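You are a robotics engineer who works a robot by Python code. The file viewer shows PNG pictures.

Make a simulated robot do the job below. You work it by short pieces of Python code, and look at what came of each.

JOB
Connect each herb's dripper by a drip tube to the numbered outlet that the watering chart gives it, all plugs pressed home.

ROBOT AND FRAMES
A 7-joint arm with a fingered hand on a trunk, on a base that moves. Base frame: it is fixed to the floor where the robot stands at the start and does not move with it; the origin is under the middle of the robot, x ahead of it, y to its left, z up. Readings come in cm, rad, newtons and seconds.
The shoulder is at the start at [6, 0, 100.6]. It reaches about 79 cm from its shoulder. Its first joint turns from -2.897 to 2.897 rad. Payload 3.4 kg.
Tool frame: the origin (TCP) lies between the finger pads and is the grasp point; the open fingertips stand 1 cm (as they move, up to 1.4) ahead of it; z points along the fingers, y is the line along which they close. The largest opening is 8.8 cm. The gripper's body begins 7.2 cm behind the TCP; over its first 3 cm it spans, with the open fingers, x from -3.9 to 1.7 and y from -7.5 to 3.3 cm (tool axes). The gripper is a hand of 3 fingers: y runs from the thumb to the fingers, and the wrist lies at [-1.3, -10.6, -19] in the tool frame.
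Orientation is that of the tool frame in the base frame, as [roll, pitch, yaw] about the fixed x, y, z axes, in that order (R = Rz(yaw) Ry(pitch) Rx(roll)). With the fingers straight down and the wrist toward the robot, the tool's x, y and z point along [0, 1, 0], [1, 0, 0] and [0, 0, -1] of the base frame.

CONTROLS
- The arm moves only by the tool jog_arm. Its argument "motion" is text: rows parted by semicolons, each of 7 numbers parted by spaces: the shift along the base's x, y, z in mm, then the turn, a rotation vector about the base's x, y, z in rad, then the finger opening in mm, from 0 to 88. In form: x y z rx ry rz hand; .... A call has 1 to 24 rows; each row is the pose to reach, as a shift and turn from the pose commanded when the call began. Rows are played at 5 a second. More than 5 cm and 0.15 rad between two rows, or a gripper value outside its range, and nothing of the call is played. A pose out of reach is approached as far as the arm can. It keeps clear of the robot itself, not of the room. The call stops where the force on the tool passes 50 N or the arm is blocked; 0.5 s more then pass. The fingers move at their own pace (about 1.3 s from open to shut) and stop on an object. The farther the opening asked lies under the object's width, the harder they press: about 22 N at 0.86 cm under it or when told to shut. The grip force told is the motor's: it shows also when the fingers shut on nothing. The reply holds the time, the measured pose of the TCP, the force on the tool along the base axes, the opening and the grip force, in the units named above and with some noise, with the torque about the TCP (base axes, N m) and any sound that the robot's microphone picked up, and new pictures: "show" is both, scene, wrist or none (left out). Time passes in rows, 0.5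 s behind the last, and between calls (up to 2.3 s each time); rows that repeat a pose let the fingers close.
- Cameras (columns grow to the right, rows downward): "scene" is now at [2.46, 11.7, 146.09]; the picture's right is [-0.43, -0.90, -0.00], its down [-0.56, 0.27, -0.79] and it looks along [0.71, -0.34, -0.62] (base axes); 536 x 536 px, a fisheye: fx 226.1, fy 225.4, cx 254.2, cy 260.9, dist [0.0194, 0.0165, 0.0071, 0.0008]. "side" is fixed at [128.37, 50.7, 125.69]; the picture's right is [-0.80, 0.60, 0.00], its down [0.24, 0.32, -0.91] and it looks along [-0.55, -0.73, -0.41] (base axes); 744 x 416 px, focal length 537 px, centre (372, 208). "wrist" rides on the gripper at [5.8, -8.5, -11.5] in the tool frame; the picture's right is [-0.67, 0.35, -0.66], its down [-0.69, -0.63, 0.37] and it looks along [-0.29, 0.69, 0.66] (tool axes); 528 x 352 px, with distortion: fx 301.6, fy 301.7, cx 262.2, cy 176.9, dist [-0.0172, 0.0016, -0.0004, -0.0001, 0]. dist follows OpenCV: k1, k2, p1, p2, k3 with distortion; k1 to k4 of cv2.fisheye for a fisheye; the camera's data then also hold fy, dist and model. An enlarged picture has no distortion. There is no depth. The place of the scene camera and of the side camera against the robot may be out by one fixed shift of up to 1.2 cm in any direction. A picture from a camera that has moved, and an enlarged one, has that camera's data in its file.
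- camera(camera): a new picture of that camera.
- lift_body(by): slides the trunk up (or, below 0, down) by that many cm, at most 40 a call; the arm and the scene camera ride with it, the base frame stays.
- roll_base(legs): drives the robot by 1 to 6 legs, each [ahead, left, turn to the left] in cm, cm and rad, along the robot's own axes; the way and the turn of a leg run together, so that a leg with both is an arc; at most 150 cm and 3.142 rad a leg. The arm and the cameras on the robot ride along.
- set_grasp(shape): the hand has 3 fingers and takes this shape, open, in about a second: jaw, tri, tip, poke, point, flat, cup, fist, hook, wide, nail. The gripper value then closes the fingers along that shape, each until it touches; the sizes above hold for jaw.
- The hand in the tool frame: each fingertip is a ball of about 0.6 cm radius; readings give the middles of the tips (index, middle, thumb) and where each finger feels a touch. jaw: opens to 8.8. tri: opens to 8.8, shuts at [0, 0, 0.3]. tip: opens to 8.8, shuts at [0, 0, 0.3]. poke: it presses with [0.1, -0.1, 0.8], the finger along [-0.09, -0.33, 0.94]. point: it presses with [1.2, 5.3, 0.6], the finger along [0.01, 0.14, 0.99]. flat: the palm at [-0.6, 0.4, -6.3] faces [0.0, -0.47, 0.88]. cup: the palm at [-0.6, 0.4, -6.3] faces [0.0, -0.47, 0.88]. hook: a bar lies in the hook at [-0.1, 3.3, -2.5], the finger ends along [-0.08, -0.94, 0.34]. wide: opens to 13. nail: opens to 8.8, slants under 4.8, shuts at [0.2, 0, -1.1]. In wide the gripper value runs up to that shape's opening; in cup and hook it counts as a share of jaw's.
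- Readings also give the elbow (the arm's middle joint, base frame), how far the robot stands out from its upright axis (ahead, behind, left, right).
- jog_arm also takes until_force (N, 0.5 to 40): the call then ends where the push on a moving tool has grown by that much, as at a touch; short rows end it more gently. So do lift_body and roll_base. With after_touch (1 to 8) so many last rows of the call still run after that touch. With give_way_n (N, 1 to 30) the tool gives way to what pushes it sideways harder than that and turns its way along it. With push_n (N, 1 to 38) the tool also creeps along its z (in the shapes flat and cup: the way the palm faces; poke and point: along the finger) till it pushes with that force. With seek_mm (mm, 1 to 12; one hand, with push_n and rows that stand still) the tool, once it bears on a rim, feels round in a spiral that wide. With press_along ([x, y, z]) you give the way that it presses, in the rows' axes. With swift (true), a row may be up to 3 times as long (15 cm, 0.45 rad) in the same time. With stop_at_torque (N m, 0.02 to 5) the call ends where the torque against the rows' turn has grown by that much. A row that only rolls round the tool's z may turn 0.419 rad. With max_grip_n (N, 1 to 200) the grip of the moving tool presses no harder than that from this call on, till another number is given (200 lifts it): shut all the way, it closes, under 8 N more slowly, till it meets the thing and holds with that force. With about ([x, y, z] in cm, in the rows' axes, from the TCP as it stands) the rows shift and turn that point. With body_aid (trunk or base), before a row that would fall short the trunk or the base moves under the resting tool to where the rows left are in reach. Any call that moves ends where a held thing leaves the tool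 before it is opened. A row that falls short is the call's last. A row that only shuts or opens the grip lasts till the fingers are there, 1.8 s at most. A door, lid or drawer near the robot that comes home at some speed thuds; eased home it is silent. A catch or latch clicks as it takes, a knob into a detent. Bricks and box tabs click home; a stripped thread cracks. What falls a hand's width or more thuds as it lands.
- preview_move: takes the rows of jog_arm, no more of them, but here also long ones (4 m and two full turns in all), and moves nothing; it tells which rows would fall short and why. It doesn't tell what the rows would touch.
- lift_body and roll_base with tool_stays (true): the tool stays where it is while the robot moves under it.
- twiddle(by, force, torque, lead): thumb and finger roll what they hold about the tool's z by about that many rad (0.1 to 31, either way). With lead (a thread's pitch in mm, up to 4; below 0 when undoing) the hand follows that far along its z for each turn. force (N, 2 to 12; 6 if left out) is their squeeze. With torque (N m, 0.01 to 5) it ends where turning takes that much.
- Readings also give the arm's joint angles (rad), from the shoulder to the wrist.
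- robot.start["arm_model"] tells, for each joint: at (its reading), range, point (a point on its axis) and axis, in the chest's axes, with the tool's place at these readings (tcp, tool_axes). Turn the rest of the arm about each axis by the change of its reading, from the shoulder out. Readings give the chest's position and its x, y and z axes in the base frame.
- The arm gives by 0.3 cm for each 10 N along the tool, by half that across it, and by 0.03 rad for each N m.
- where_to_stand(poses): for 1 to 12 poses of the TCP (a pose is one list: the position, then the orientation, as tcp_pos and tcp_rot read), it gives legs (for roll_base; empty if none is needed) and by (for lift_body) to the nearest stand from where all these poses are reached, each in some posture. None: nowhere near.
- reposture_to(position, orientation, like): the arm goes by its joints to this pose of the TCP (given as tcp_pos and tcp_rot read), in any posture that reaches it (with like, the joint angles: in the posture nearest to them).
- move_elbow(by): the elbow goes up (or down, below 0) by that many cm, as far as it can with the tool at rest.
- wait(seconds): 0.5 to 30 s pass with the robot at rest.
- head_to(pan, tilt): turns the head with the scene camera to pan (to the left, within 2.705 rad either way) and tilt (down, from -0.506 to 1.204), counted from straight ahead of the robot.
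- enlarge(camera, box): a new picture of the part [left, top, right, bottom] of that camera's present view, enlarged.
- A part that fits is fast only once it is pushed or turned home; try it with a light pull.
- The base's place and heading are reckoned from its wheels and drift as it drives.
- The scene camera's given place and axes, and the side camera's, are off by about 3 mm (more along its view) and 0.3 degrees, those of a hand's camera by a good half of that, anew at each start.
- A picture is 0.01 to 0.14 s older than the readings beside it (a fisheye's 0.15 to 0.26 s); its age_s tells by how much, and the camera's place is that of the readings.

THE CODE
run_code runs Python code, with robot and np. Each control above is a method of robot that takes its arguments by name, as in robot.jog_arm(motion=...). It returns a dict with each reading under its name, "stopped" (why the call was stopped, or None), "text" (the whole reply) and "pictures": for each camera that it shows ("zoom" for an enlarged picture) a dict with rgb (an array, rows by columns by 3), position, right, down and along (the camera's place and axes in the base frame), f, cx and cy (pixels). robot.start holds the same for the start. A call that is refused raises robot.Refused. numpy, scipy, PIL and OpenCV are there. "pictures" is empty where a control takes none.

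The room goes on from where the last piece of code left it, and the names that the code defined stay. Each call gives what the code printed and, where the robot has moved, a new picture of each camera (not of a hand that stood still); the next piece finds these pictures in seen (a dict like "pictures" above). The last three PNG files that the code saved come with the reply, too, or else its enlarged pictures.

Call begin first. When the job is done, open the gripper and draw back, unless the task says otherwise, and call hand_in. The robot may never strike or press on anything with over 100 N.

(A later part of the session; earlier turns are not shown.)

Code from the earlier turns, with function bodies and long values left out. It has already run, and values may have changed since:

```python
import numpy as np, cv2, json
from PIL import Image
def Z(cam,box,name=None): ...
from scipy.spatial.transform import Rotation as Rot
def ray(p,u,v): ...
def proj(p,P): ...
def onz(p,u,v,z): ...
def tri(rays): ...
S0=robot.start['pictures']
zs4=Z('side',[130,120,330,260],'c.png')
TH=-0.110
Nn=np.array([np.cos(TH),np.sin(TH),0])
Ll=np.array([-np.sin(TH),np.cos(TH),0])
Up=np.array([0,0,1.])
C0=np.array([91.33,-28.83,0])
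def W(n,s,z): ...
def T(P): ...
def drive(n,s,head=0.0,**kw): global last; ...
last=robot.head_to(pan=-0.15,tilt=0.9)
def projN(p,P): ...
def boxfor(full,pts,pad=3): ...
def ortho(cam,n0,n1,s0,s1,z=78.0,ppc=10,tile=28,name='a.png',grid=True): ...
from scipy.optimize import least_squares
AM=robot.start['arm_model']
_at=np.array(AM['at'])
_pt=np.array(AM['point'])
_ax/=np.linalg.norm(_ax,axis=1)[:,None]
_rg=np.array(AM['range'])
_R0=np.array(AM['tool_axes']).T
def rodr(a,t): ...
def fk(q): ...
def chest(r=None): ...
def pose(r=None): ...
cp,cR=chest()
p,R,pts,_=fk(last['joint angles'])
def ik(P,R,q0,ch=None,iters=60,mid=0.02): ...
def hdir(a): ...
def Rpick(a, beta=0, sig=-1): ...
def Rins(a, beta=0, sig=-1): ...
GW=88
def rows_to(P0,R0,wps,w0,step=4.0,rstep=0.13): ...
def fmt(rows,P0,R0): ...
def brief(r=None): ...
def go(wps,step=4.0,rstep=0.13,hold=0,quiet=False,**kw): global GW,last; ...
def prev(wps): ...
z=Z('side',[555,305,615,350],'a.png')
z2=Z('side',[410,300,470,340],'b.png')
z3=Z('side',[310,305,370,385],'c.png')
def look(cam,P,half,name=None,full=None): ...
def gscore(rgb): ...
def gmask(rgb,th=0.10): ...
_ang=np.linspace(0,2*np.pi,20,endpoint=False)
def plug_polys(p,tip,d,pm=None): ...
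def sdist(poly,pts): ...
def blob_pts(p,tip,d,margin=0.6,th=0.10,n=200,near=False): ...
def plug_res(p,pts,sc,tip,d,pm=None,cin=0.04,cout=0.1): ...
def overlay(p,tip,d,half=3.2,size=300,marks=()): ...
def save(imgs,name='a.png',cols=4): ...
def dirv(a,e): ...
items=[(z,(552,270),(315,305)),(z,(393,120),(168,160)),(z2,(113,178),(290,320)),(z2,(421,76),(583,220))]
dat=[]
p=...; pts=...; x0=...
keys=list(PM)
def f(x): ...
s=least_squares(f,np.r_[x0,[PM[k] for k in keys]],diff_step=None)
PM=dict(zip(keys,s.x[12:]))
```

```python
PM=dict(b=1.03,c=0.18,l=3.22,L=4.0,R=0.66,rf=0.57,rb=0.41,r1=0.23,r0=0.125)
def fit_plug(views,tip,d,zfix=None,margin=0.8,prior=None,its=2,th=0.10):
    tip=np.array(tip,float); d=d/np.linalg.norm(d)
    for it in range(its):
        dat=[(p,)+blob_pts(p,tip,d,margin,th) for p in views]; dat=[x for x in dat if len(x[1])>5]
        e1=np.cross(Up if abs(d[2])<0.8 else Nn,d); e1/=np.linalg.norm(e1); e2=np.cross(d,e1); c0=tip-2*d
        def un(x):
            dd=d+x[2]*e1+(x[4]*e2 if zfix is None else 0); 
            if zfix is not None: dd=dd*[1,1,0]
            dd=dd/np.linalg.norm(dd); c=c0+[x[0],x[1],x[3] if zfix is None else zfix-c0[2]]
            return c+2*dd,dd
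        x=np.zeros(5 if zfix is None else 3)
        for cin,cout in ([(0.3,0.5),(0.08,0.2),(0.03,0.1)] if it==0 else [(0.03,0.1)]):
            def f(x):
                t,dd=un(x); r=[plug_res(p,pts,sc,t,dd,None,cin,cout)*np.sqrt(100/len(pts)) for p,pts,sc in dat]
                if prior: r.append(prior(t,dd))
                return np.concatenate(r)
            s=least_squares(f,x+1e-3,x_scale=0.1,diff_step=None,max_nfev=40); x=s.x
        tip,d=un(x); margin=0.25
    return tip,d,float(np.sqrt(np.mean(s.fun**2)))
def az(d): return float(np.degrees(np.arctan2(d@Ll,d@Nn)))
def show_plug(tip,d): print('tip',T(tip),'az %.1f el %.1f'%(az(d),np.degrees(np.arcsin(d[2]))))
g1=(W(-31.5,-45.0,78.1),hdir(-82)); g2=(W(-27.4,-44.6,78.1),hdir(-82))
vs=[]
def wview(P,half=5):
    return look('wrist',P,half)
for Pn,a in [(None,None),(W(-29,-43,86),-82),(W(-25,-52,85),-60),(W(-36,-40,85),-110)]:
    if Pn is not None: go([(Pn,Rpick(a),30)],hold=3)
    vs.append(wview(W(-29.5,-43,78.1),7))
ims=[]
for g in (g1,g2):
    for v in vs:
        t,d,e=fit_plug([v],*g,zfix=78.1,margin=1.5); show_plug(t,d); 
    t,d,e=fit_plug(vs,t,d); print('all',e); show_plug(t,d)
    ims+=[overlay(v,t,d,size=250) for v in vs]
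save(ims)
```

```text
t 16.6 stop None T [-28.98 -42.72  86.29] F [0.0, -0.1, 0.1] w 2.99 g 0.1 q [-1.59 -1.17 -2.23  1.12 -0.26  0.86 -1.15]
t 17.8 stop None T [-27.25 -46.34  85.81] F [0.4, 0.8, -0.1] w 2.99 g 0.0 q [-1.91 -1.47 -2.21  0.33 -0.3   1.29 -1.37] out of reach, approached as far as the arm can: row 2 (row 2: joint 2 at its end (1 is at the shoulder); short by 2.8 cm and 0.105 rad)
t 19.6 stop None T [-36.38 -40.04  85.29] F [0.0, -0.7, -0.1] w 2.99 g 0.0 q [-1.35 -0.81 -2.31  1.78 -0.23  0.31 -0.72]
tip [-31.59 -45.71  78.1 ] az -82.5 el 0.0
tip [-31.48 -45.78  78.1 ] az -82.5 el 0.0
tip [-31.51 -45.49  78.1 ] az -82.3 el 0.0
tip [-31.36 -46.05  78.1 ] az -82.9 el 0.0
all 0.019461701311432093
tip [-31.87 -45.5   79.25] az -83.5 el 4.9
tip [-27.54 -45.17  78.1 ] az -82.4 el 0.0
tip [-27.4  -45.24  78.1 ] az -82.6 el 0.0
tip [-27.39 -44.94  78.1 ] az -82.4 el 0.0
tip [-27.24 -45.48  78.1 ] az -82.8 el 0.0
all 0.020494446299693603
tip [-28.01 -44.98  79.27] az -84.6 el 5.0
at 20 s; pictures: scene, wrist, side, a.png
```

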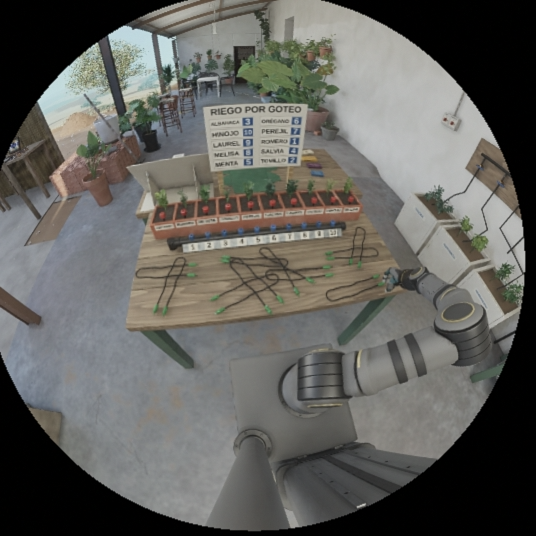

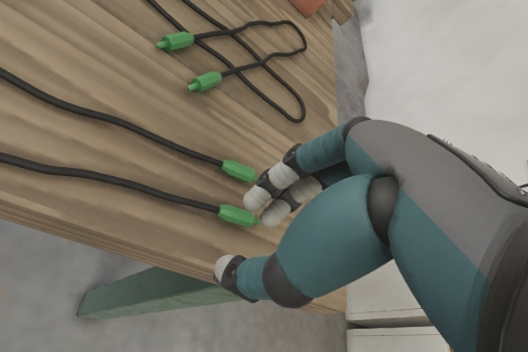

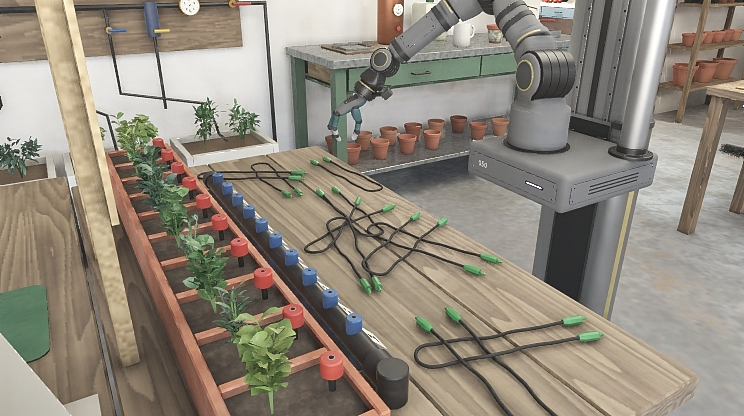

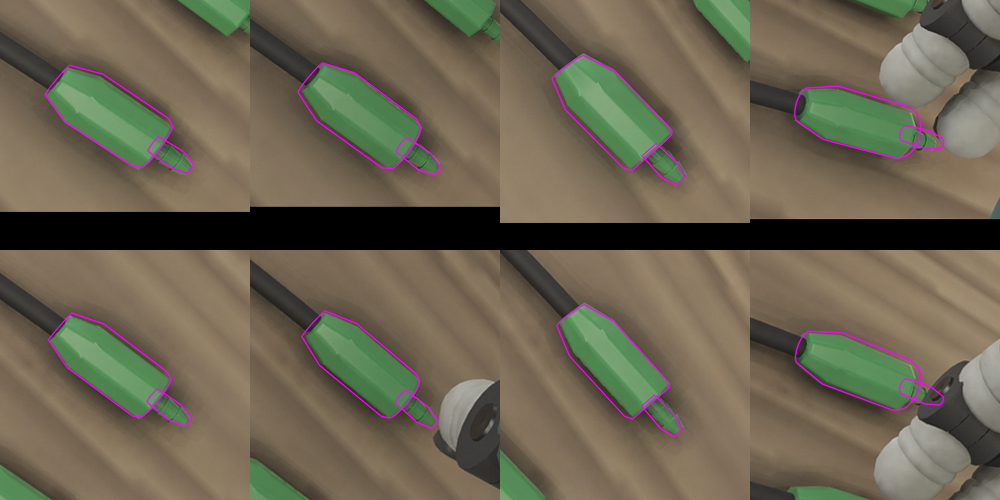

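```python
def mkchest(n,s,z,head=0):
    return W(n,s,z),Rot.from_euler('z',TH+head).as_matrix()
def follow(wps,q0,ch,P0,R0):
    q=np.array(q0); worst=0; mm=9; 
    for P,R,w in rows_to(P0,R0,[(a,b,0) for a,b in wps],0,5,0.25):
        q,e,m,pts=ik(P,R,q,ch,iters=12,mid=0.03); worst=max(worst,e); mm=min(mm,m)
    return q,worst,mm,pts
for cz in (92,100,108):
  for bn in (-66,-72):
    ch=mkchest(bn,0,cz)
    Pi,Ri=W(-3,0,97),Rins(10,12)
    q,e,m,pts=ik(Pi,Ri,[0.5,0.7,0.3,1.5,0,0.5,0],ch,iters=100)
    print('cz',cz,'bn',bn,'q',q,round(e,2),round(m,2),'elbow',T(pts[3]))
    for nm,P in (('out',W(0,0,86.5)),('drip',W(9.5,0,93))):
        q2,e,m,pts=follow([(P,Ri)],q,ch,Pi,Ri); print('   ',nm,q2,round(e,2),round(m,2))
    res=[]
    for a in (60,90,135,180,225,270,300):
        q2,e,m,pts=follow([(W(-22,0,95),Rpick(180,12)),(W(-22,0,95),Rpick((180+a)/2,12)),(W(-22,0,95),Rpick(a,12)),(W(-22,0,79),Rpick(a,12))],q,ch,Pi,Ri)
        res.append((a,round(e,1),round(m,2)))
    print('   ',[(a,float(e),float(m)) for a,e,m in res])
```

```text
cz 92 bn -66 q [ 0.42  0.35  0.7   1.95  0.99 -0.93  0.55] 0.0 0.62 elbow [-48.48  -2.71 115.53]
    out [ 0.32  0.72  0.59  1.84  0.74 -1.1   0.71] 0.0 0.64
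    drip [ 0.24  0.87  0.6   1.3   0.91 -0.9   0.32] 0.0 0.8
    [(60, 11.3, 0.01), (90, 11.2, 0.01), (135, 7.1, 0.01), (180, 0.0, 0.13), (225, 0.0, 0.13), (270, 0.0, 0.06), (300, 0.7, 0.01)]
cz 92 bn -72 q [ 0.11  0.5   0.35  1.66  1.06 -0.82  0.49] 0.0 0.91 elbow [-50.47  -0.57 113.28]
    out [ 0.07  0.82  0.3   1.53  0.86 -0.91  0.68] 0.0 0.93
    drip [ 0.01  1.11  0.35  0.76  1.2  -0.71  0.09] 0.0 0.73
    [(60, 20.0, 0.01), (90, 24.4, 0.01), (135, 21.8, 0.01), (180, 0.0, 0.07), (225, 0.0, 0.07), (270, 0.8, 0.01), (300, 17.7, 0.01)]
cz 100 bn -66 q [ 0.42  0.59  0.7   1.98  0.78 -1.12  0.7 ] 0.0 0.58 elbow [-43.77  -4.74 120.21]
    out [ 0.29  0.96  0.55  1.77  0.59 -1.22  0.8 ] 0.0 0.64
    drip [ 0.22  1.04  0.58  1.3   0.74 -0.97  0.48] 0.0 0.78
    [(60, 1.0, 0.01), (90, 1.1, 0.01), (135, 0.0, 0.02), (180, 0.0, 0.28), (225, 0.0, 0.28), (270, 0.0, 0.11), (300, 1.3, 0.01)]
cz 100 bn -72 q [ 0.25  0.71  0.53  1.7   0.82 -1.    0.62] 0.0 0.87 elbow [-46.76  -3.11 117.76]
    out [ 0.16  1.06  0.44  1.46  0.66 -1.05  0.73] 0.0 0.93
    drip [ 0.06  1.28  0.48  0.76  0.92 -0.77  0.26] 0.0 0.72
    [(60, 12.3, 0.01), (90, 12.1, 0.01), (135, 5.6, 0.01), (180, 0.0, 0.21), (225, 0.0, 0.21), (270, 0.0, 0.21), (300, 0.0, 0.06)]
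cz 108 bn -66 q [ 0.37  0.84  0.63  1.94  0.61 -1.27  0.8 ] 0.0 0.62 elbow [-39.31  -5.75 123.31]
    out [ 0.23  1.2   0.47  1.63  0.49 -1.29  0.89] 0.0 0.71
    drip [ 0.18  1.24  0.53  1.2   0.61 -1.01  0.6 ] 0.0 0.81
    [(60, 0.0, 0.15), (90, 0.0, 0.14), (135, 0.0, 0.18), (180, 0.0, 0.41), (225, 0.0, 0.41), (270, 0.0, 0.17), (300, 0.1, 0.01)]
cz 108 bn -72 q [ 0.28  0.95  0.56  1.65  0.64 -1.14  0.71] 0.0 0.87 elbow [-43.35  -4.52 120.74]
    out [ 0.16  1.32  0.45  1.3   0.53 -1.11  0.78] 0.0 0.74
    drip [ 0.02  1.53  0.52  0.56  0.77 -0.76  0.33] 0.0 0.52
    [(60, 1.9, 0.01), (90, 1.9, 0.01), (135, 0.0, 0.03), (180, 0.0, 0.33), (225, 0.0, 0.33), (270, 0.0, 0.33), (300, 0.0, 0.21)]
at 20 s; pictures: none, as the robot has not moved
```

```python
go([(W(-36,-40,102),Rpick(-90),30)],hold=1)
last=robot.lift_body(by=3.5); brief()
def repost(P,R,like=None):
    global last
    kw={} if like is None else dict(like=[float(x) for x in like])
    last=robot.reposture_to(position=[float(x) for x in P],orientation=[float(x) for x in Rot.from_matrix(R).as_euler('xyz')],**kw); brief()
Pi,Ri=W(-25,-15,104),Rpick(-130,12)
q,e,m,pts=ik(Pi,Ri,[0.6,0.6,0.3,1.7,0,0.3,0],iters=100); print(q,e,m,T(pts[3]))
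try: repost(Pi,Ri,q)
except robot.Refused as ex: print('refused',ex)
```

```text
t 21.2 stop None T [-35.7  -40.05 101.72] F [-0.4, -0.8, 0.3] w 2.99 g 0.0 q [-1.23 -0.74 -2.    1.44 -0.15  0.96 -0.95]
t 22.2 stop None T [-35.7 -40.1 105.2] F [0.3, -0.1, 0.5] w 2.99 g 0.1 q [-1.24 -0.74 -2.01  1.43 -0.14  0.96 -0.96]
[-0.14  0.05 -0.34  2.02 -0.73  0.69  0.92] 2.400033302884053e-14 0.5407498525362082 [-59.72  -0.49 134.72]
t 25.0 stop None T [-25.07 -14.95 104.1 ] F [0.5, 0.5, 0.4] w 2.99 g 0.0 q [-0.38  0.06 -0.59  2.02 -0.7   0.68  0.9 ]
at 25 s; pictures: scene, wrist, side
```

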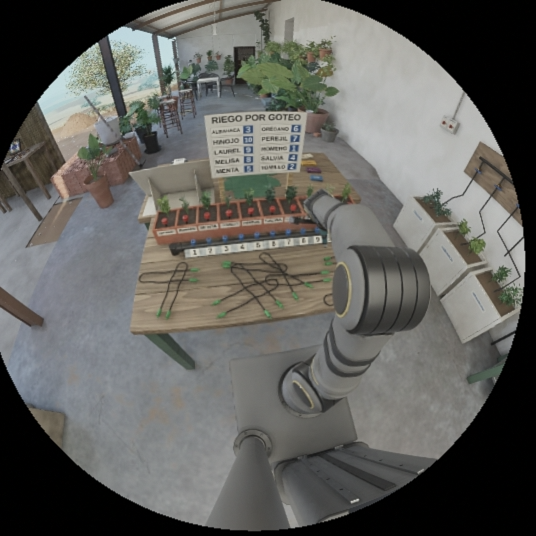

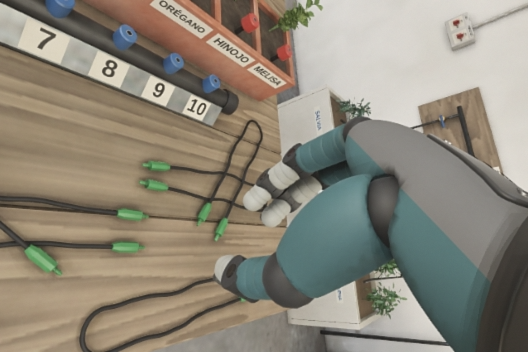

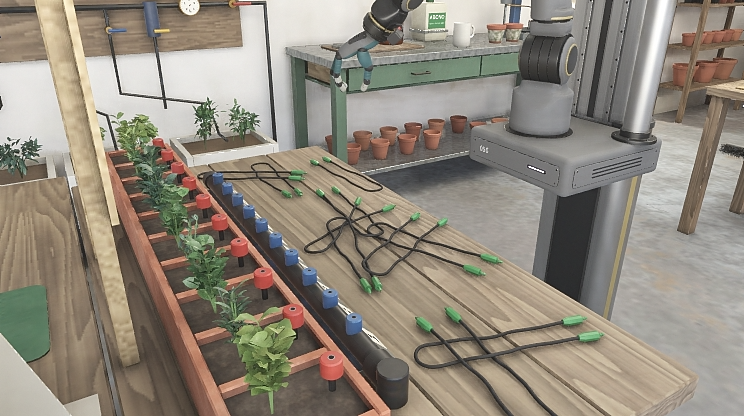

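```python
drive(-66,-26)
SO={}
for i in range(10):
    SO['O%d'%(i+1)]=np.array([0,(4.5-i)*6.96,83.8]); SO['D%d'%(i+1)]=np.array([9.5,(4.5-i)*9.73,90.05])
def find_hole(p,S,kind,rad=1.6):
    rgb=p['rgb'].astype(np.float32); c=proj(p,S); sc=p['f']/((S-p['position'])@p['along'])
    f=cv2.GaussianBlur(rgb,(0,0),0.6)
    if kind=='O': col=((f[...,2]-f[...,0])>0.25*f[...,2])&(f[...,2]>f[...,1]*1.1)&(f[...,2]>50)
    else: col=(f[...,0]>1.55*f[...,1])&(f[...,0]>70)&((f[...,1]-f[...,2])<0.09*f[...,0])
    v=f.max(2); H,Wd=v.shape; yy,xx=np.mgrid[:H,:Wd]
    near=np.hypot(xx+.5-c[0],yy+.5-c[1])<(rad+0.8)*sc
    if (col&near).sum()<10: return None
    ref=np.percentile(v[col&near],70)
    dark=((v<0.55*ref)&near&~col).astype(np.uint8)
    k,lab,st,ce=cv2.connectedComponentsWithStats(dark); best=None
    o,dr=ray(p,*c); se=abs(dr[2]); A=np.pi*(0.28*sc)**2*se
    for i in range(1,k):
        if not(0.3*A<st[i,4]<2.2*A): continue
        q=ce[i]+0.5
        Sx=onz(p,*q,S[2]); an=np.linspace(0,2*np.pi,16,endpoint=False)
        u,w,_=projN(p,Sx+0.68*np.c_[np.cos(an),np.sin(an),0*an]); u=np.clip(u.astype(int),0,Wd-1); w=np.clip(w.astype(int),0,H-1)
        fr=col[w,u].mean(); dist=np.hypot(*(q-c))/sc
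        if fr>0.5 and dist<rad and (best is None or fr-0.1*dist>best[0]): best=(fr-0.1*dist,q)
    return None if best is None else best[1]
def see_socket(cam,name,S=None,full=None,rad=1.6):
    S=W(*SO[name]) if S is None else S
    full=full or robot.camera(camera=cam)['pictures'][cam]
    c=proj(full,S); H,Wd=full['rgb'].shape[:2]
    if (S-full['position'])@full['along']<3 or not(12<c[0]<Wd-12 and 12<c[1]<H-12): return None
    p=look(cam,S,6 if cam!='scene' else 7,full=full); q=find_hole(p,S,name[0],rad)
    return None if q is None else (p,q)
obs={k:[] for k in SO}
names=['O6','O7','O8','O9','O10','D7','D8','D9','D10']
ims=[]
for Pn,Rn in [(W(-8,-34,97),Rpick(-100,0)),(W(-4,-46,101),Rpick(-85,0)),(W(-8,-28,101),Rins(10,45)),(W(-6,-42,101),Rins(35,45))]:
    go([(Pn,Rn,30)],hold=3)
    full=robot.camera(camera='wrist')['pictures']['wrist']; ims.append(full['rgb'])
    for k in names:
        o=see_socket('wrist',k,full=full,rad=2.6)
        if o: obs[k].append(ray(o[0],*o[1]))
for k in names:
    if len(obs[k])>1:
        P,e=tri(obs[k]); print(k,T(P),T(P)-SO[k],np.array(e))
save(ims,cols=2)
```

```text
drive None [23.02, -47.81, -0.1] [-65.81 -26.36]
t 29.5 stop None T [ -7.92 -34.28  96.61] F [-0.2, 0.0, 0.0] w 2.99 g 0.1 q [ 0.14  0.48 -0.05  1.7   0.08  0.32 -0.06]
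t 31.0 stop None T [ -4.12 -45.88 101.18] F [-0.7, 0.9, 0.2] w 2.99 g 0.0 q [ 0.59  0.75  0.26  1.12  0.21  0.73 -0.66]
t 34.4 stop None T [ -8.13 -28.03 101.05] F [0.2, 0.5, -0.9] w 2.99 g 0.1 q [-1.28  1.09 -1.46  1.99  1.07  0.32  1.13]
t 36.2 stop None T [ -5.88 -42.2  100.92] F [-0.4, 0.7, -0.3] w 2.99 g 0.1 q [ 0.77  0.47  0.44  1.85 -0.26 -0.1   1.03]
O10 [  0.44 -32.57  84.47] [ 0.44 -1.25  0.67] [0.11 0.08 0.12]
D8 [  9.3  -25.57  91.15] [-0.2  -1.24  1.1 ] [0.01 0.01]
D9 [  9.89 -35.38  90.67] [ 0.39 -1.33  0.62] [0.12 0.12 0.09 0.11]
D10 [  9.8  -45.13  90.75] [ 0.3  -1.35  0.7 ] [0.11 0.02 0.09]
at 36 s; pictures: scene, wrist, side, a.png
```

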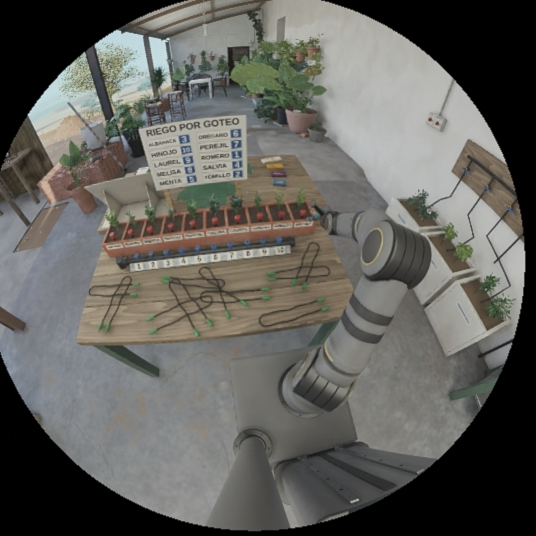

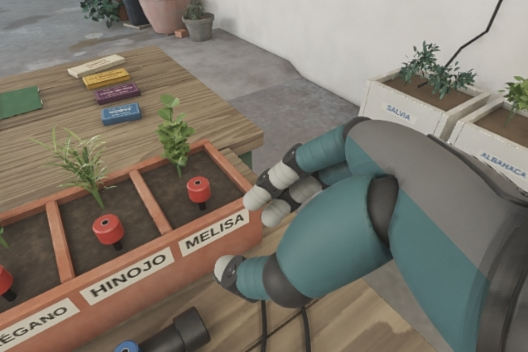

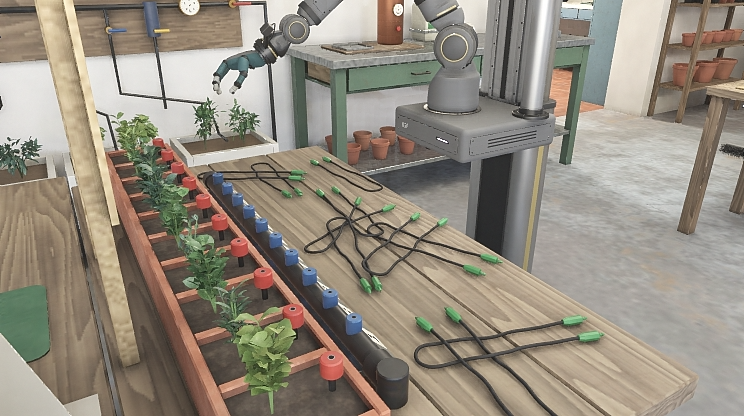

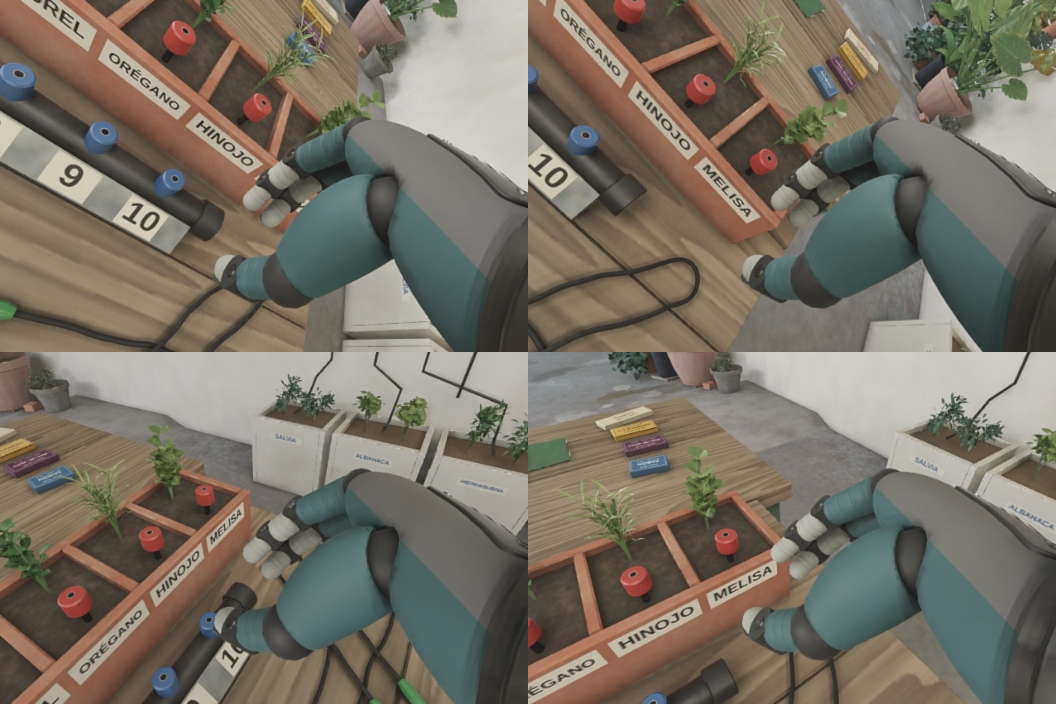

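```python
C00=C0.copy(); TH0=TH; Nn0=Nn.copy(); Ll0=Ll.copy()
def setframe(c,th):
    global C0,TH,Nn,Ll
    C0=np.array([c[0],c[1],0.]); TH=th; Nn=np.array([np.cos(TH),np.sin(TH),0]); Ll=np.array([-np.sin(TH),np.cos(TH),0])
# raw side observations in the start frame
sideobs={}
full=robot.camera(camera='side')['pictures']['side']
for k in SO:
    o=see_socket('side',k,full=full,rad=1.0)
    if o: sideobs[k]=ray(o[0],*o[1]); print(k,T(onz(o[0],*o[1],SO[k][2]))-SO[k],end=' | ')
print()
setframe(C0+0.35*Nn-1.3*Ll,TH)
for k in SO: SO[k][2]+=0.67
ZT=78.1
go([(W(-25,-50,101),Rins(35,45),30)],hold=2)
last=robot.head_to(pan=-0.1,tilt=0.8)
full=robot.camera(camera='scene')['pictures']['scene']; scobs={}
for k in SO:
    o=see_socket('scene',k,full=full,rad=2.5)
    if o: scobs[k]=ray(o[0],*o[1]); print(k,T(onz(o[0],*o[1],SO[k][2]))-SO[k],end=' | ')
```

```text
O1 [ 0.01 -0.05  0.  ] | D1 [-0.03  0.03  0.  ] | O2 [ 0.  -0.1  0. ] | D2 [-0.04 -0.05  0.  ] | O3 [ 0.   -0.14  0.  ] | D3 [-0.04 -0.14  0.  ] | O4 [ 0.   -0.19  0.  ] | D4 [-0.05 -0.23  0.  ] | O5 [-0.01 -0.23  0.  ] | D5 [-0.05 -0.33  0.  ] | O6 [-0.06 -0.27  0.  ] | O8 [-0.03 -0.4   0.  ] | 
t 38.1 stop None T [-25.02 -49.75 101.  ] F [0.2, -0.5, 0.0] w 2.99 g 0.0 q [ 2.25  0.76  1.49  2.27 -0.99  0.07  1.1 ]
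O1 [-0.53  0.01  0.  ] | O2 [-0.53  0.07  0.  ] | D2 [-0.72 -0.01  0.  ] | O3 [-0.53  0.12  0.  ] | D3 [-0.71  0.07  0.  ] | O4 [-0.52  0.19  0.  ] | D4 [-0.71  0.16  0.  ] | O5 [-0.52  0.25  0.  ] | D5 [-0.72  0.24  0.  ] | O6 [-0.52  0.31  0.  ] | D6 [-0.71  0.31  0.  ] | O7 [-0.52  0.37  0.  ] | D7 [-0.69  0.38  0.  ] | O8 [-0.52  0.42  0.  ] | D8 [-0.7   0.45  0.  ] | O9 [-0.52  0.48  0.  ] | D9 [-0.69  0.52  0.  ] | O10 [-0.52  0.53  0.  ] | D10 [-0.7   0.59  0.  ] |
at 39 s; pictures: scene, wrist, side, 121_zoom.png, 122_zoom.png, 123_zoom.png
```

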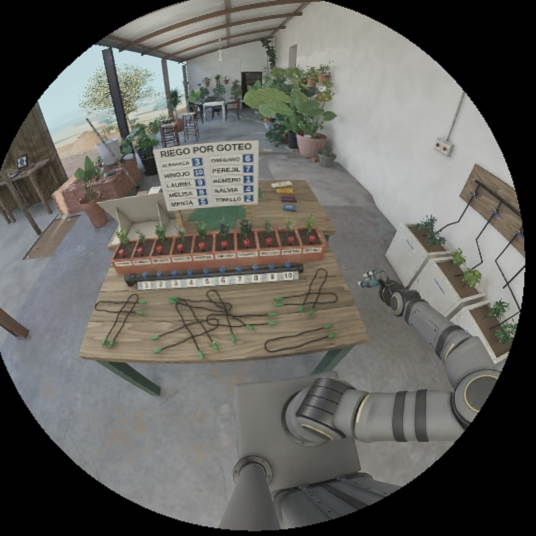

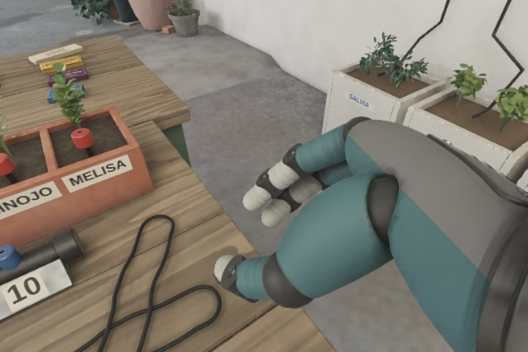

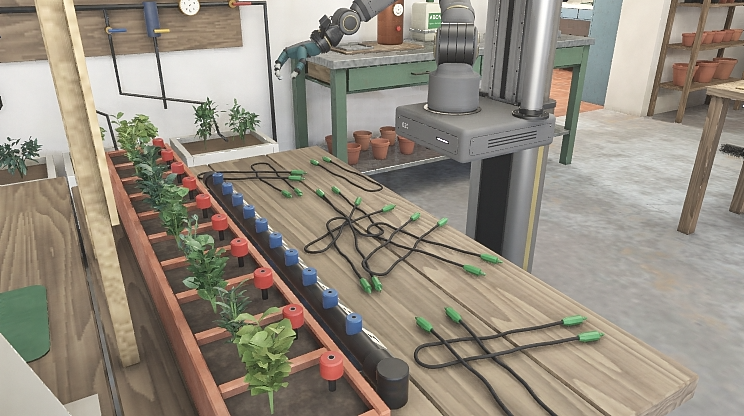

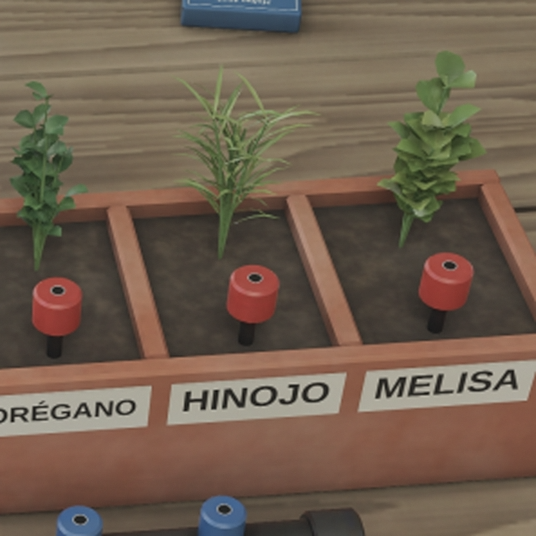

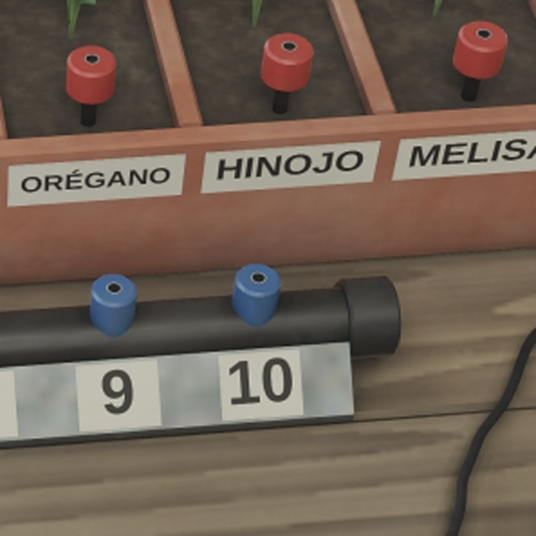

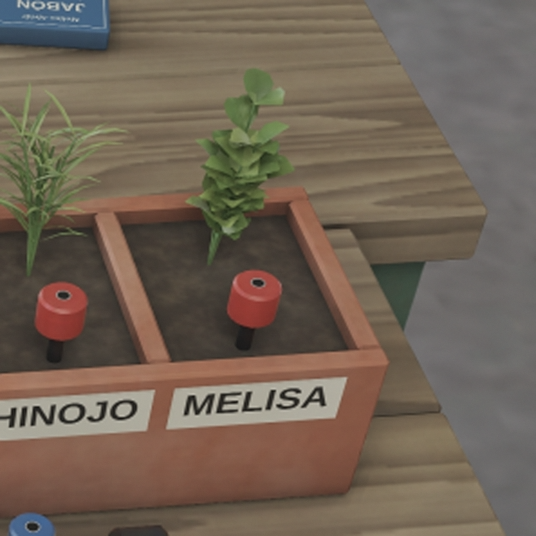

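```python
for k,uv in dict(O10=(335,161),O9=(363,189.5),O7=(427,257),D10=(157,57.5),D9=(184,91),D8=(215,129),D7=(250,173),D6=(292,225)).items():
    sideobs[k]=ray(zs4,uv[0]+.3,uv[1]+.3)
M0=np.c_[Nn0,Ll0,Up]
def res_all(x):
    so={}
    for i in range(10):
        so['O%d'%(i+1)]=np.array([0,(4.5-i)*x[12],84.47]); so['D%d'%(i+1)]=np.array([x[14],(4.5-i)*x[13]+x[16],x[15]])
    r=[]
    for k,(o,d) in sideobs.items():
        oo=M0.T@(o-C00)+x[:3]; dd=Rot.from_rotvec(x[3:6]).apply(M0.T@d); r+=list(np.cross(so[k]-oo,dd)/0.02)
    M=np.c_[Nn,Ll,Up]
    for k,(o,d) in scobs.items():
        oo=M.T@(o-C0)+x[6:9]; dd=Rot.from_rotvec(x[9:12]).apply(M.T@d); r+=list(np.cross(so[k]-oo,dd)/0.02)
    r+=list((x[:3]-[0,0,.67])/0.4)+list(x[3:6]/0.005)+list((x[6:9]-[0,0,.67])/[1,1,0.3])+list(x[9:12]/[0.005,0.005,0.01])
    res_all.so=so
    return np.array(r)
s=least_squares(res_all,np.r_[0,0,.67,0,0,0,0,0,.67,0,0,0,6.96,9.73,9.5,90.72,0]); X=s.x
print(np.round(X,4).tolist(),np.std(s.fun)*0.02); res_all(X); SO=res_all.so
M=np.c_[Nn,Ll,Up]; _sc=robot.camera(camera='scene')['pictures']['scene']
SCoff=chest()[1].T@(M@X[6:9]); _A=np.c_[_sc['right'],_sc['down'],_sc['along']]; SCrot=_A.T@(M@X[9:12])
def fixcam(cam,p):
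    p=dict(p); A=np.c_[p['right'],p['down'],p['along']]
    if cam=='scene':
        p['position']=p['position']+chest()[1]@SCoff; A=A@Rot.from_rotvec(SCrot).as_matrix()
    elif cam=='side':
        M=np.c_[Nn,Ll,Up]; s0=S0['side']; A=np.c_[s0['right'],s0['down'],s0['along']]
        p['position']=C0+M@(M0.T@(s0['position']-C00)+X[:3]); A=M@Rot.from_rotvec(X[3:6]).as_matrix()@M0.T@A
    p['right'],p['down'],p['along']=A.T; p['cam']=cam
    return p
def cam_(cam): return fixcam(cam,robot.camera(camera=cam)['pictures'][cam])
def Z(cam,box,name=None):
    p=fixcam(cam,robot.enlarge(camera=cam,box=[int(b) for b in box])['pictures']['zoom'])
    if name: Image.fromarray(p['rgb']).save(name)
    return p
def look(cam,P,half,name=None,full=None):
    full=full or cam_(cam)
    pts=[P+half*np.array(full['right'])*a+half*np.array(full['down'])*b*(full['rgb'].shape[0]/full['rgb'].shape[1]) for a in(-1,1) for b in(-1,1)]
    return Z(cam,boxfor(full,pts,0),name)
print(robot.camera(camera='side')['pictures']['side']['position'])
def goto(P,R=None,w=None,via=(),tol=0.12,**kw):
    go(list(via)+[(P,R,w)],hold=1,quiet=True,**kw)
    for _ in range(2):
        if last['stopped']: break
        p,r=pose(); e=np.linalg.norm(p-P); er=0 if R is None else np.linalg.norm(Rot.from_matrix(R@r.T).as_rotvec())
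        if (e<tol and er<0.015) or e>1.5: break
        go([(P,R,w)],hold=1,quiet=True)
    brief()
goto(W(-24,-48,81),Rpick(-90,0),30,via=[(W(-24,-46,92),Rpick(-90,0),30)])
go([(W(-24,-48,78),None,None)],step=0.2,until_force=2.5)
print(last['text'])
p,R=pose(); print([T(p+R@np.array(f))[2]-0.6 for f in last['fingertips']])
go([(W(-24,-48,84),None,None)])
Image.fromarray(cam_('wrist')['rgb'][::4,::4]).save('a.png')
```

```text
[-0.1715, -0.0688, 0.5973, 0.0005, -0.0013, 0.0004, -0.0305, -0.513, 0.7331, 0.0011, 0.001, 0.0009, 6.9716, 9.7546, 9.4293, 90.7511, -0.0008] 0.009513769799847274
[128.37  50.7  125.69]
t 44.2 stop None T [-24.08 -48.03  81.04] F [0.0, 0.5, -0.7] w 2.99 g 0.1 q [ 1.71  1.22  1.08  2.   -1.68  0.37  0.37]
t 47.6 stop stopped in row 14: the force on the tool changed by as much as was asked; the commanded pose now lies on the row's line, as far along as the tool got T [-24.02 -47.92  79.1 ] F [-0.2, 0.5, 1.2] w 3.05 g 0.1 q [ 1.68  1.26  1.03  1.98 -1.78  0.35  0.44] touch: [[0.83, 2.18, 0.92], -, -]
time_s: 47.6
tcp_pos: [62.4, -75.15, 79.1]
tcp_rot: [-3.138, -0.001, 1.465]
wrist_force: [-0.2, 0.5, 1.2]
moment: [0.04, -0.02, 0.02]
width: 3.05
grip_force: 0.1
shape: jaw
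fingertips: [[0.52, 2.07, 0.4], [-0.83, 2.11, 0.26], [0.02, -2.19, 0.23]]
touch: [[0.83, 2.18, 0.92], -, -]
joint angles: [1.681, 1.262, 1.031, 1.977, -1.782, 0.347, 0.44]
elbow: [25.99, -73.75, 115.51]
joints allow a turn about the tool's z of: [0.0, 0.0]
trunk travel left (down, up): [-56.5, 2.5]
robot x, y, heading: [23.02, -47.79, -0.1]
stands out: [47.7, 27.4, 27.7, 32.5]
chest position: [22.45, -47.8, 109.19]
chest axes: [[0.9944, -0.1052, 0.0007], [0.1052, 0.9944, 0.0002], [-0.0007, -0.0001, 1.0]]
head pan, tilt: [-0.101, 0.799]
stopped in row 14: the force on the tool changed by as much as was asked; the commanded pose now lies on the row's line, as far along as the tool got
[np.float64(78.0930860081267), np.float64(78.23159132908934), np.float64(78.27788948982001)]
t 48.6 stop None T [-23.95 -48.06  83.92] F [-0.4, 0.9, -0.1] w 3.11 g 0.0 q [ 1.74  1.15  1.14  2.02 -1.53  0.39  0.28]
at 49 s; pictures: scene, wrist, side, a.png
```

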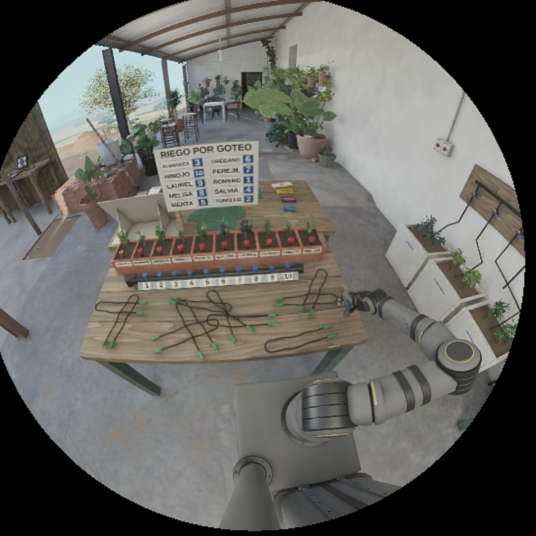

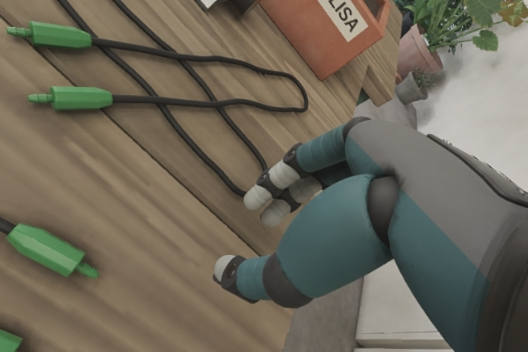

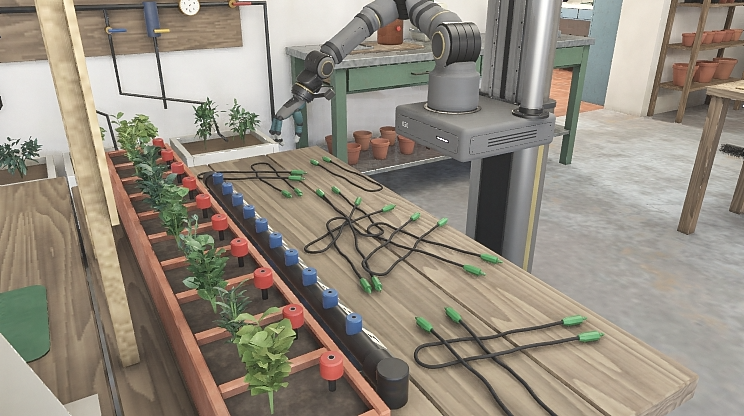

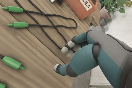

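```python
BETA=8; GA=2.55
def locate(tip,d,zfix='t',cams=('wrist',),margin=1.2):
    vs=[look(c,tip-2*d,4.5) for c in cams]
    t,dd,e=fit_plug(vs,tip,d,zfix=(ZT+0.66) if zfix=='t' else zfix,margin=margin); print('fit %.3f'%e,end=' '); show_plug(t,dd)
    return t,dd,[overlay(v,t,dd,size=250) for v in vs]
def grasp_pose(tip,d,beta=None,clear=0.04,ga=None):
    R=Rpick(az(d),BETA if beta is None else beta); P=tip-(ga or GA)*d-0.3*R[:,2]
    tips=np.array([[0.52,2.0,0.4],[-0.83,2.0,0.26],[0.02,-2.0,0.23]])
    low=(P+tips@R.T)[:,2].min()-0.6
    P[2]+=max(0,ZT+clear-low)
    return P,R
tip,d=W(-27.4-.35-.2,-45.2+1.3-.3,78.76),hdir(-82.5)
P,R=grasp_pose(tip,d)
goto(P+5*Up-1.5*R[:,0],R,26)
tip,d,ims=locate(tip,d,margin=1.8)
P,R=grasp_pose(tip,d)
goto(P+1.6*Up,R,26)
tip,d,im2=locate(tip,d)
P,R=grasp_pose(tip,d)
go([(P,R,26)],step=0.5,hold=1,until_force=4)
save(ims+im2)
b=look('side',P,6,'b.png')
```

```text
t 51.7 stop None T [-28.18 -43.22  84.36] F [0.1, 0.1, -0.4] w 2.65 g 0.1 q [ 1.85  1.06  1.18  2.33 -2.03  0.41  0.65]
fit 0.017 tip [-28.29 -44.27  78.76] az -82.6 el 0.0
t 53.5 stop None T [-28.64 -41.68  80.88] F [0.3, -0.6, 0.0] w 2.65 g 0.0 q [ 1.84  1.24  1.12  2.35 -2.28  0.52  0.77]
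fit 0.020 tip [-28.32 -44.45  78.76] az -83.2 el 0.0
t 54.8 stop None T [-28.67 -41.63  79.13] F [0.3, 0.0, -0.7] w 2.65 g 0.0 q [ 1.83  1.3   1.07  2.32 -2.35  0.53  0.78]
at 55 s; pictures: scene, wrist, side, a.png, b.png
```

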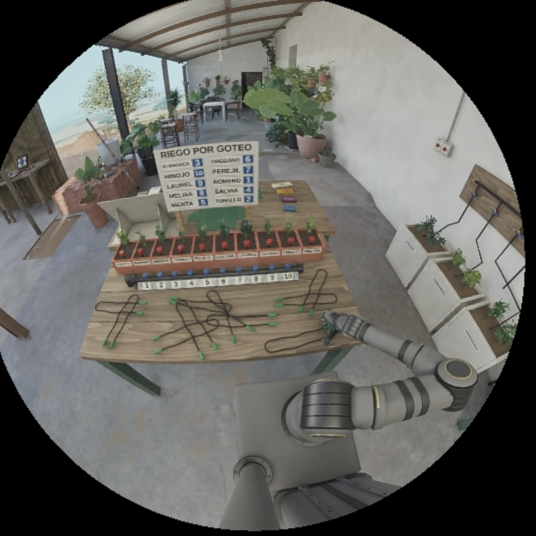

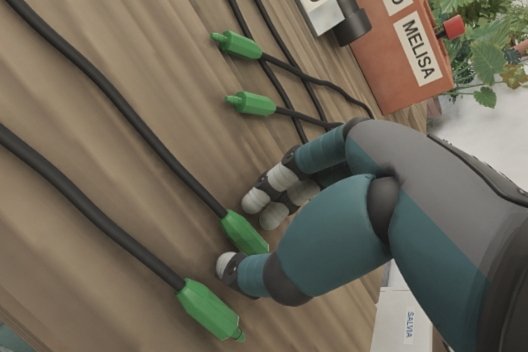

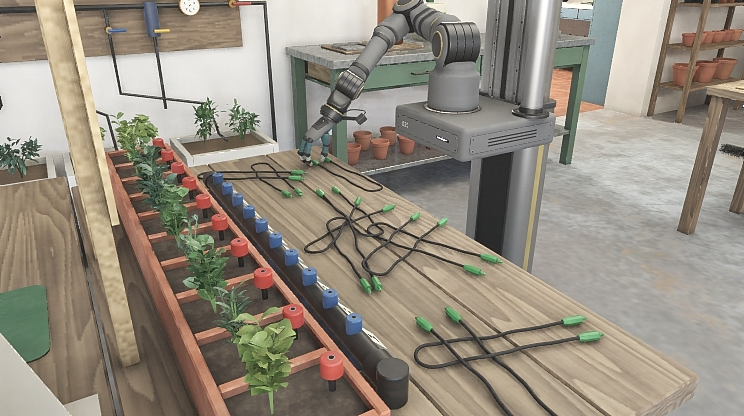

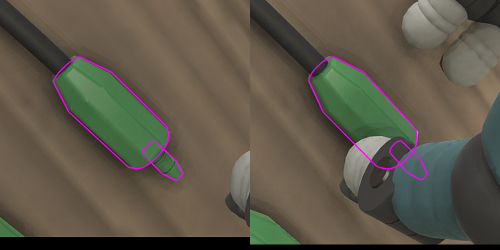

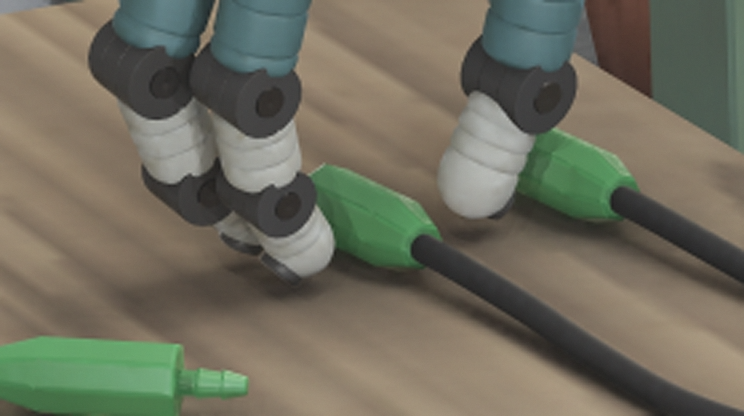

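```python
go([(None,None,16)],hold=1,quiet=True)
go([(None,None,0)],hold=4)
print(last['fingertips'],last.get('touch'))
P,R=pose()
go([(P+4*Up,None,0)],step=0.8,hold=2)
print(last['fingertips'],last.get('touch'))
INH=(np.array([-2.55,0,0.65]),np.array([-np.cos(np.radians(BETA)),0,np.sin(np.radians(BETA))]))
def inhand(cams=('wrist','side','scene'),guess=None,shift=None,size=300,marks=(),margin=0.8,half=4.5):
    P,R=pose(); g=guess or INH; tip,d=P+R@g[0],R@g[1]
    vs=[]
    for c in cams:
        v=look(c,tip-1.5*d,half if c!='scene' else half+1)
        if shift and c in shift: v['position']=v['position']+shift[c]
        vs.append(v)
    t,dd,e=fit_plug(vs,tip,d,margin=margin,prior=lambda t,dd:np.r_[(t-2*dd-(tip-2*d))*0.05,(dd-d)*0.1])
    print('inhand %.3f'%e,'tip_tool',R.T@(t-P),'d_tool',R.T@dd,'T',T(t),'d',np.array([dd@Nn,dd@Ll,dd[2]]))
    return t,dd,vs,[overlay(v,t,dd,size=size,marks=marks) for v in vs]
t,dd,vs,ims=inhand(); save(ims)
```

```text
t 57.5 stop None T [-28.68 -41.62  79.18] F [0.1, -0.8, 1.7] w 0.62 g 22.3 q [ 1.83  1.29  1.08  2.32 -2.35  0.53  0.78] touch: [[0.25, 0.47, 0.36], [-0.97, 0.47, 0.46], [-0.03, -0.53, 0.29]]
[[0.15, 0.78, 0.26], [-0.88, 0.79, 0.35], [-0.11, -0.79, 0.08]] [[0.25, 0.47, 0.36], [-0.97, 0.47, 0.46], [-0.03, -0.53, 0.29]]
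t 59.1 stop None T [-28.8  -41.79  83.28] F [0.2, 0.2, -0.3] w 0.6 g 22.3 q [ 1.86  1.14  1.18  2.38 -2.17  0.48  0.74] touch: [[0.43, 0.46, 0.41], [-0.84, 0.41, 0.38], [0.01, -0.49, 0.33]]
[[0.39, 0.73, 0.21], [-0.88, 0.79, 0.35], [-0.02, -0.82, 0.1]] [[0.43, 0.46, 0.41], [-0.84, 0.41, 0.38], [0.01, -0.49, 0.33]]
inhand 0.030 tip_tool [-2.58 -0.23  1.14] d_tool [-0.98 -0.06  0.17] T [-28.69 -44.51  82.51] d [ 0.07 -1.   -0.03]
at 59 s; pictures: scene, wrist, side, a.png
```

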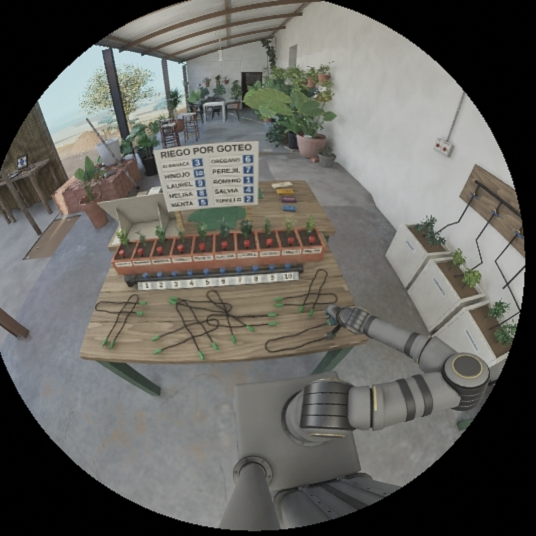

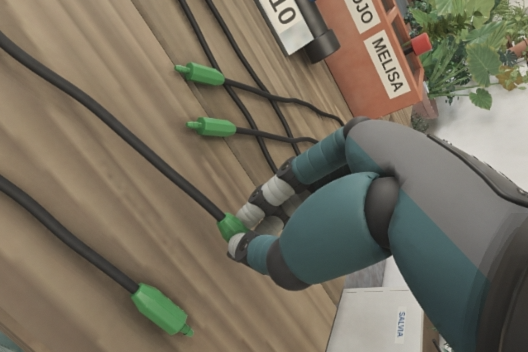

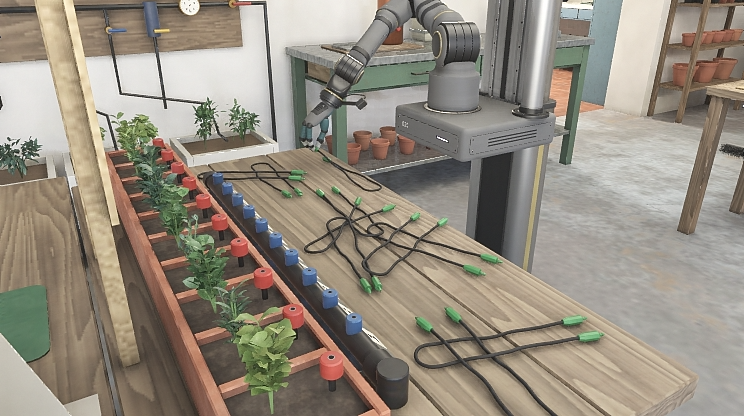

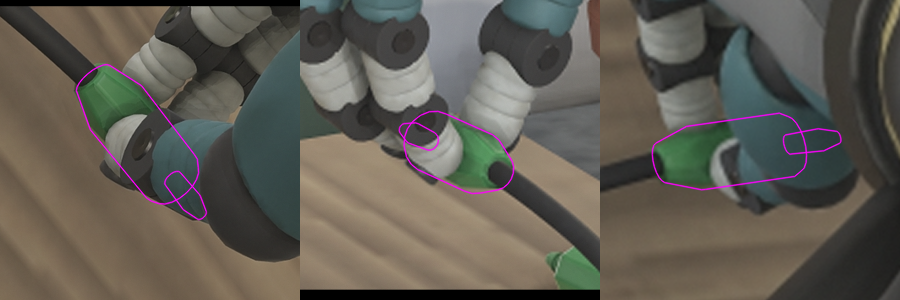

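```python
P,R=pose()
go([(np.r_[P[:2],79.45],None,0)],step=0.8,hold=1,until_force=4)
go([(None,None,19)],hold=4); print(last['fingertips'],last.get('touch'))
P,R=pose()
go([(np.r_[P[:2],78.6],None,19)],step=0.15,until_force=4); print(last['fingertips'],last.get('touch'))
go([(None,None,19)],hold=3,push_n=4); print(last['fingertips'],last.get('touch'))
go([(None,None,0)],hold=5,push_n=4); print(last['fingertips'],last.get('touch'))
P,R=pose()
go([(P+4*Up,None,0)],step=0.8,hold=2)
print(last['fingertips'],last.get('touch'))
t,dd,vs,ims=inhand(); save(ims)
```

```text
t 61.1 stop None T [-28.72 -41.96  79.36] F [0.2, -0.1, 0.3] w 0.52 g 22.1 q [ 1.83  1.29  1.08  2.32 -2.34  0.52  0.77] touch: [[0.38, 0.54, 0.36], [-0.82, 0.5, 0.5], [-0.04, -0.56, 0.33]]
t 63.0 stop None T [-28.72 -41.98  79.34] F [-0.8, 0.7, -0.2] w 1.99 g 0.1 q [ 1.83  1.29  1.08  2.32 -2.34  0.52  0.77]
[[0.5, 1.49, 0.28], [-0.88, 1.53, 0.24], [0.02, -1.55, 0.22]] None
t 64.6 stop stopped in row 5: the force on the tool changed by as much as was asked; the commanded pose now lies on the row's line, as far along as the tool got T [-28.63 -41.78  79.06] F [-0.1, -0.2, 1.1] w 2.03 g 0.0 q [ 1.83  1.3   1.07  2.32 -2.35  0.53  0.77] touch: [[0.79, 1.56, 1.03], -, -]
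[[0.5, 1.49, 0.28], [-0.88, 1.53, 0.24], [0.02, -1.55, 0.22]] [[0.79, 1.56, 1.03], None, None]
t 65.5 stop None T [-28.61 -41.76  79.04] F [0.9, 1.0, 3.2] w 2.04 g 0.0 q [ 1.83  1.3   1.07  2.32 -2.36  0.53  0.78] touch: [[0.77, 1.67, 0.98], -, -]
[[0.5, 1.49, 0.28], [-0.88, 1.53, 0.24], [0.02, -1.55, 0.22]] [[0.77, 1.67, 0.98], None, None]
t 67.5 stop None T [-28.66 -41.79  79.07] F [0.6, -0.4, 4.8] w 0.76 g 22.2 q [ 1.83  1.31  1.07  2.32 -2.37  0.54  0.78] touch: [[0.3, 0.66, 0.4], [-0.98, 0.53, 0.34], [-0.02, -0.64, 0.3]]
[[0.35, 0.89, 0.26], [-0.87, 0.74, 0.21], [0.0, -0.82, 0.14]] [[0.3, 0.66, 0.4], [-0.98, 0.53, 0.34], [-0.02, -0.64, 0.3]]
t 69.1 stop None T [-28.67 -41.82  82.82] F [-0.3, 0.3, -0.4] w 0.71 g 21.3 q [ 1.86  1.16  1.17  2.37 -2.2   0.49  0.75] touch: [[0.41, 0.62, 0.37], [-0.89, 0.42, 0.35], [0.0, -0.55, 0.28]]
[[0.35, 0.89, 0.26], [-0.87, 0.74, 0.21], [0.0, -0.82, 0.14]] [[0.41, 0.62, 0.37], [-0.89, 0.42, 0.35], [0.0, -0.55, 0.28]]
inhand 0.031 tip_tool [-2.74 -0.23  0.73] d_tool [-0.99 -0.06  0.14] T [-28.55 -44.64  82.49] d [ 0.06 -1.    0.  ]
at 69 s; pictures: scene, wrist, side, a.png
```

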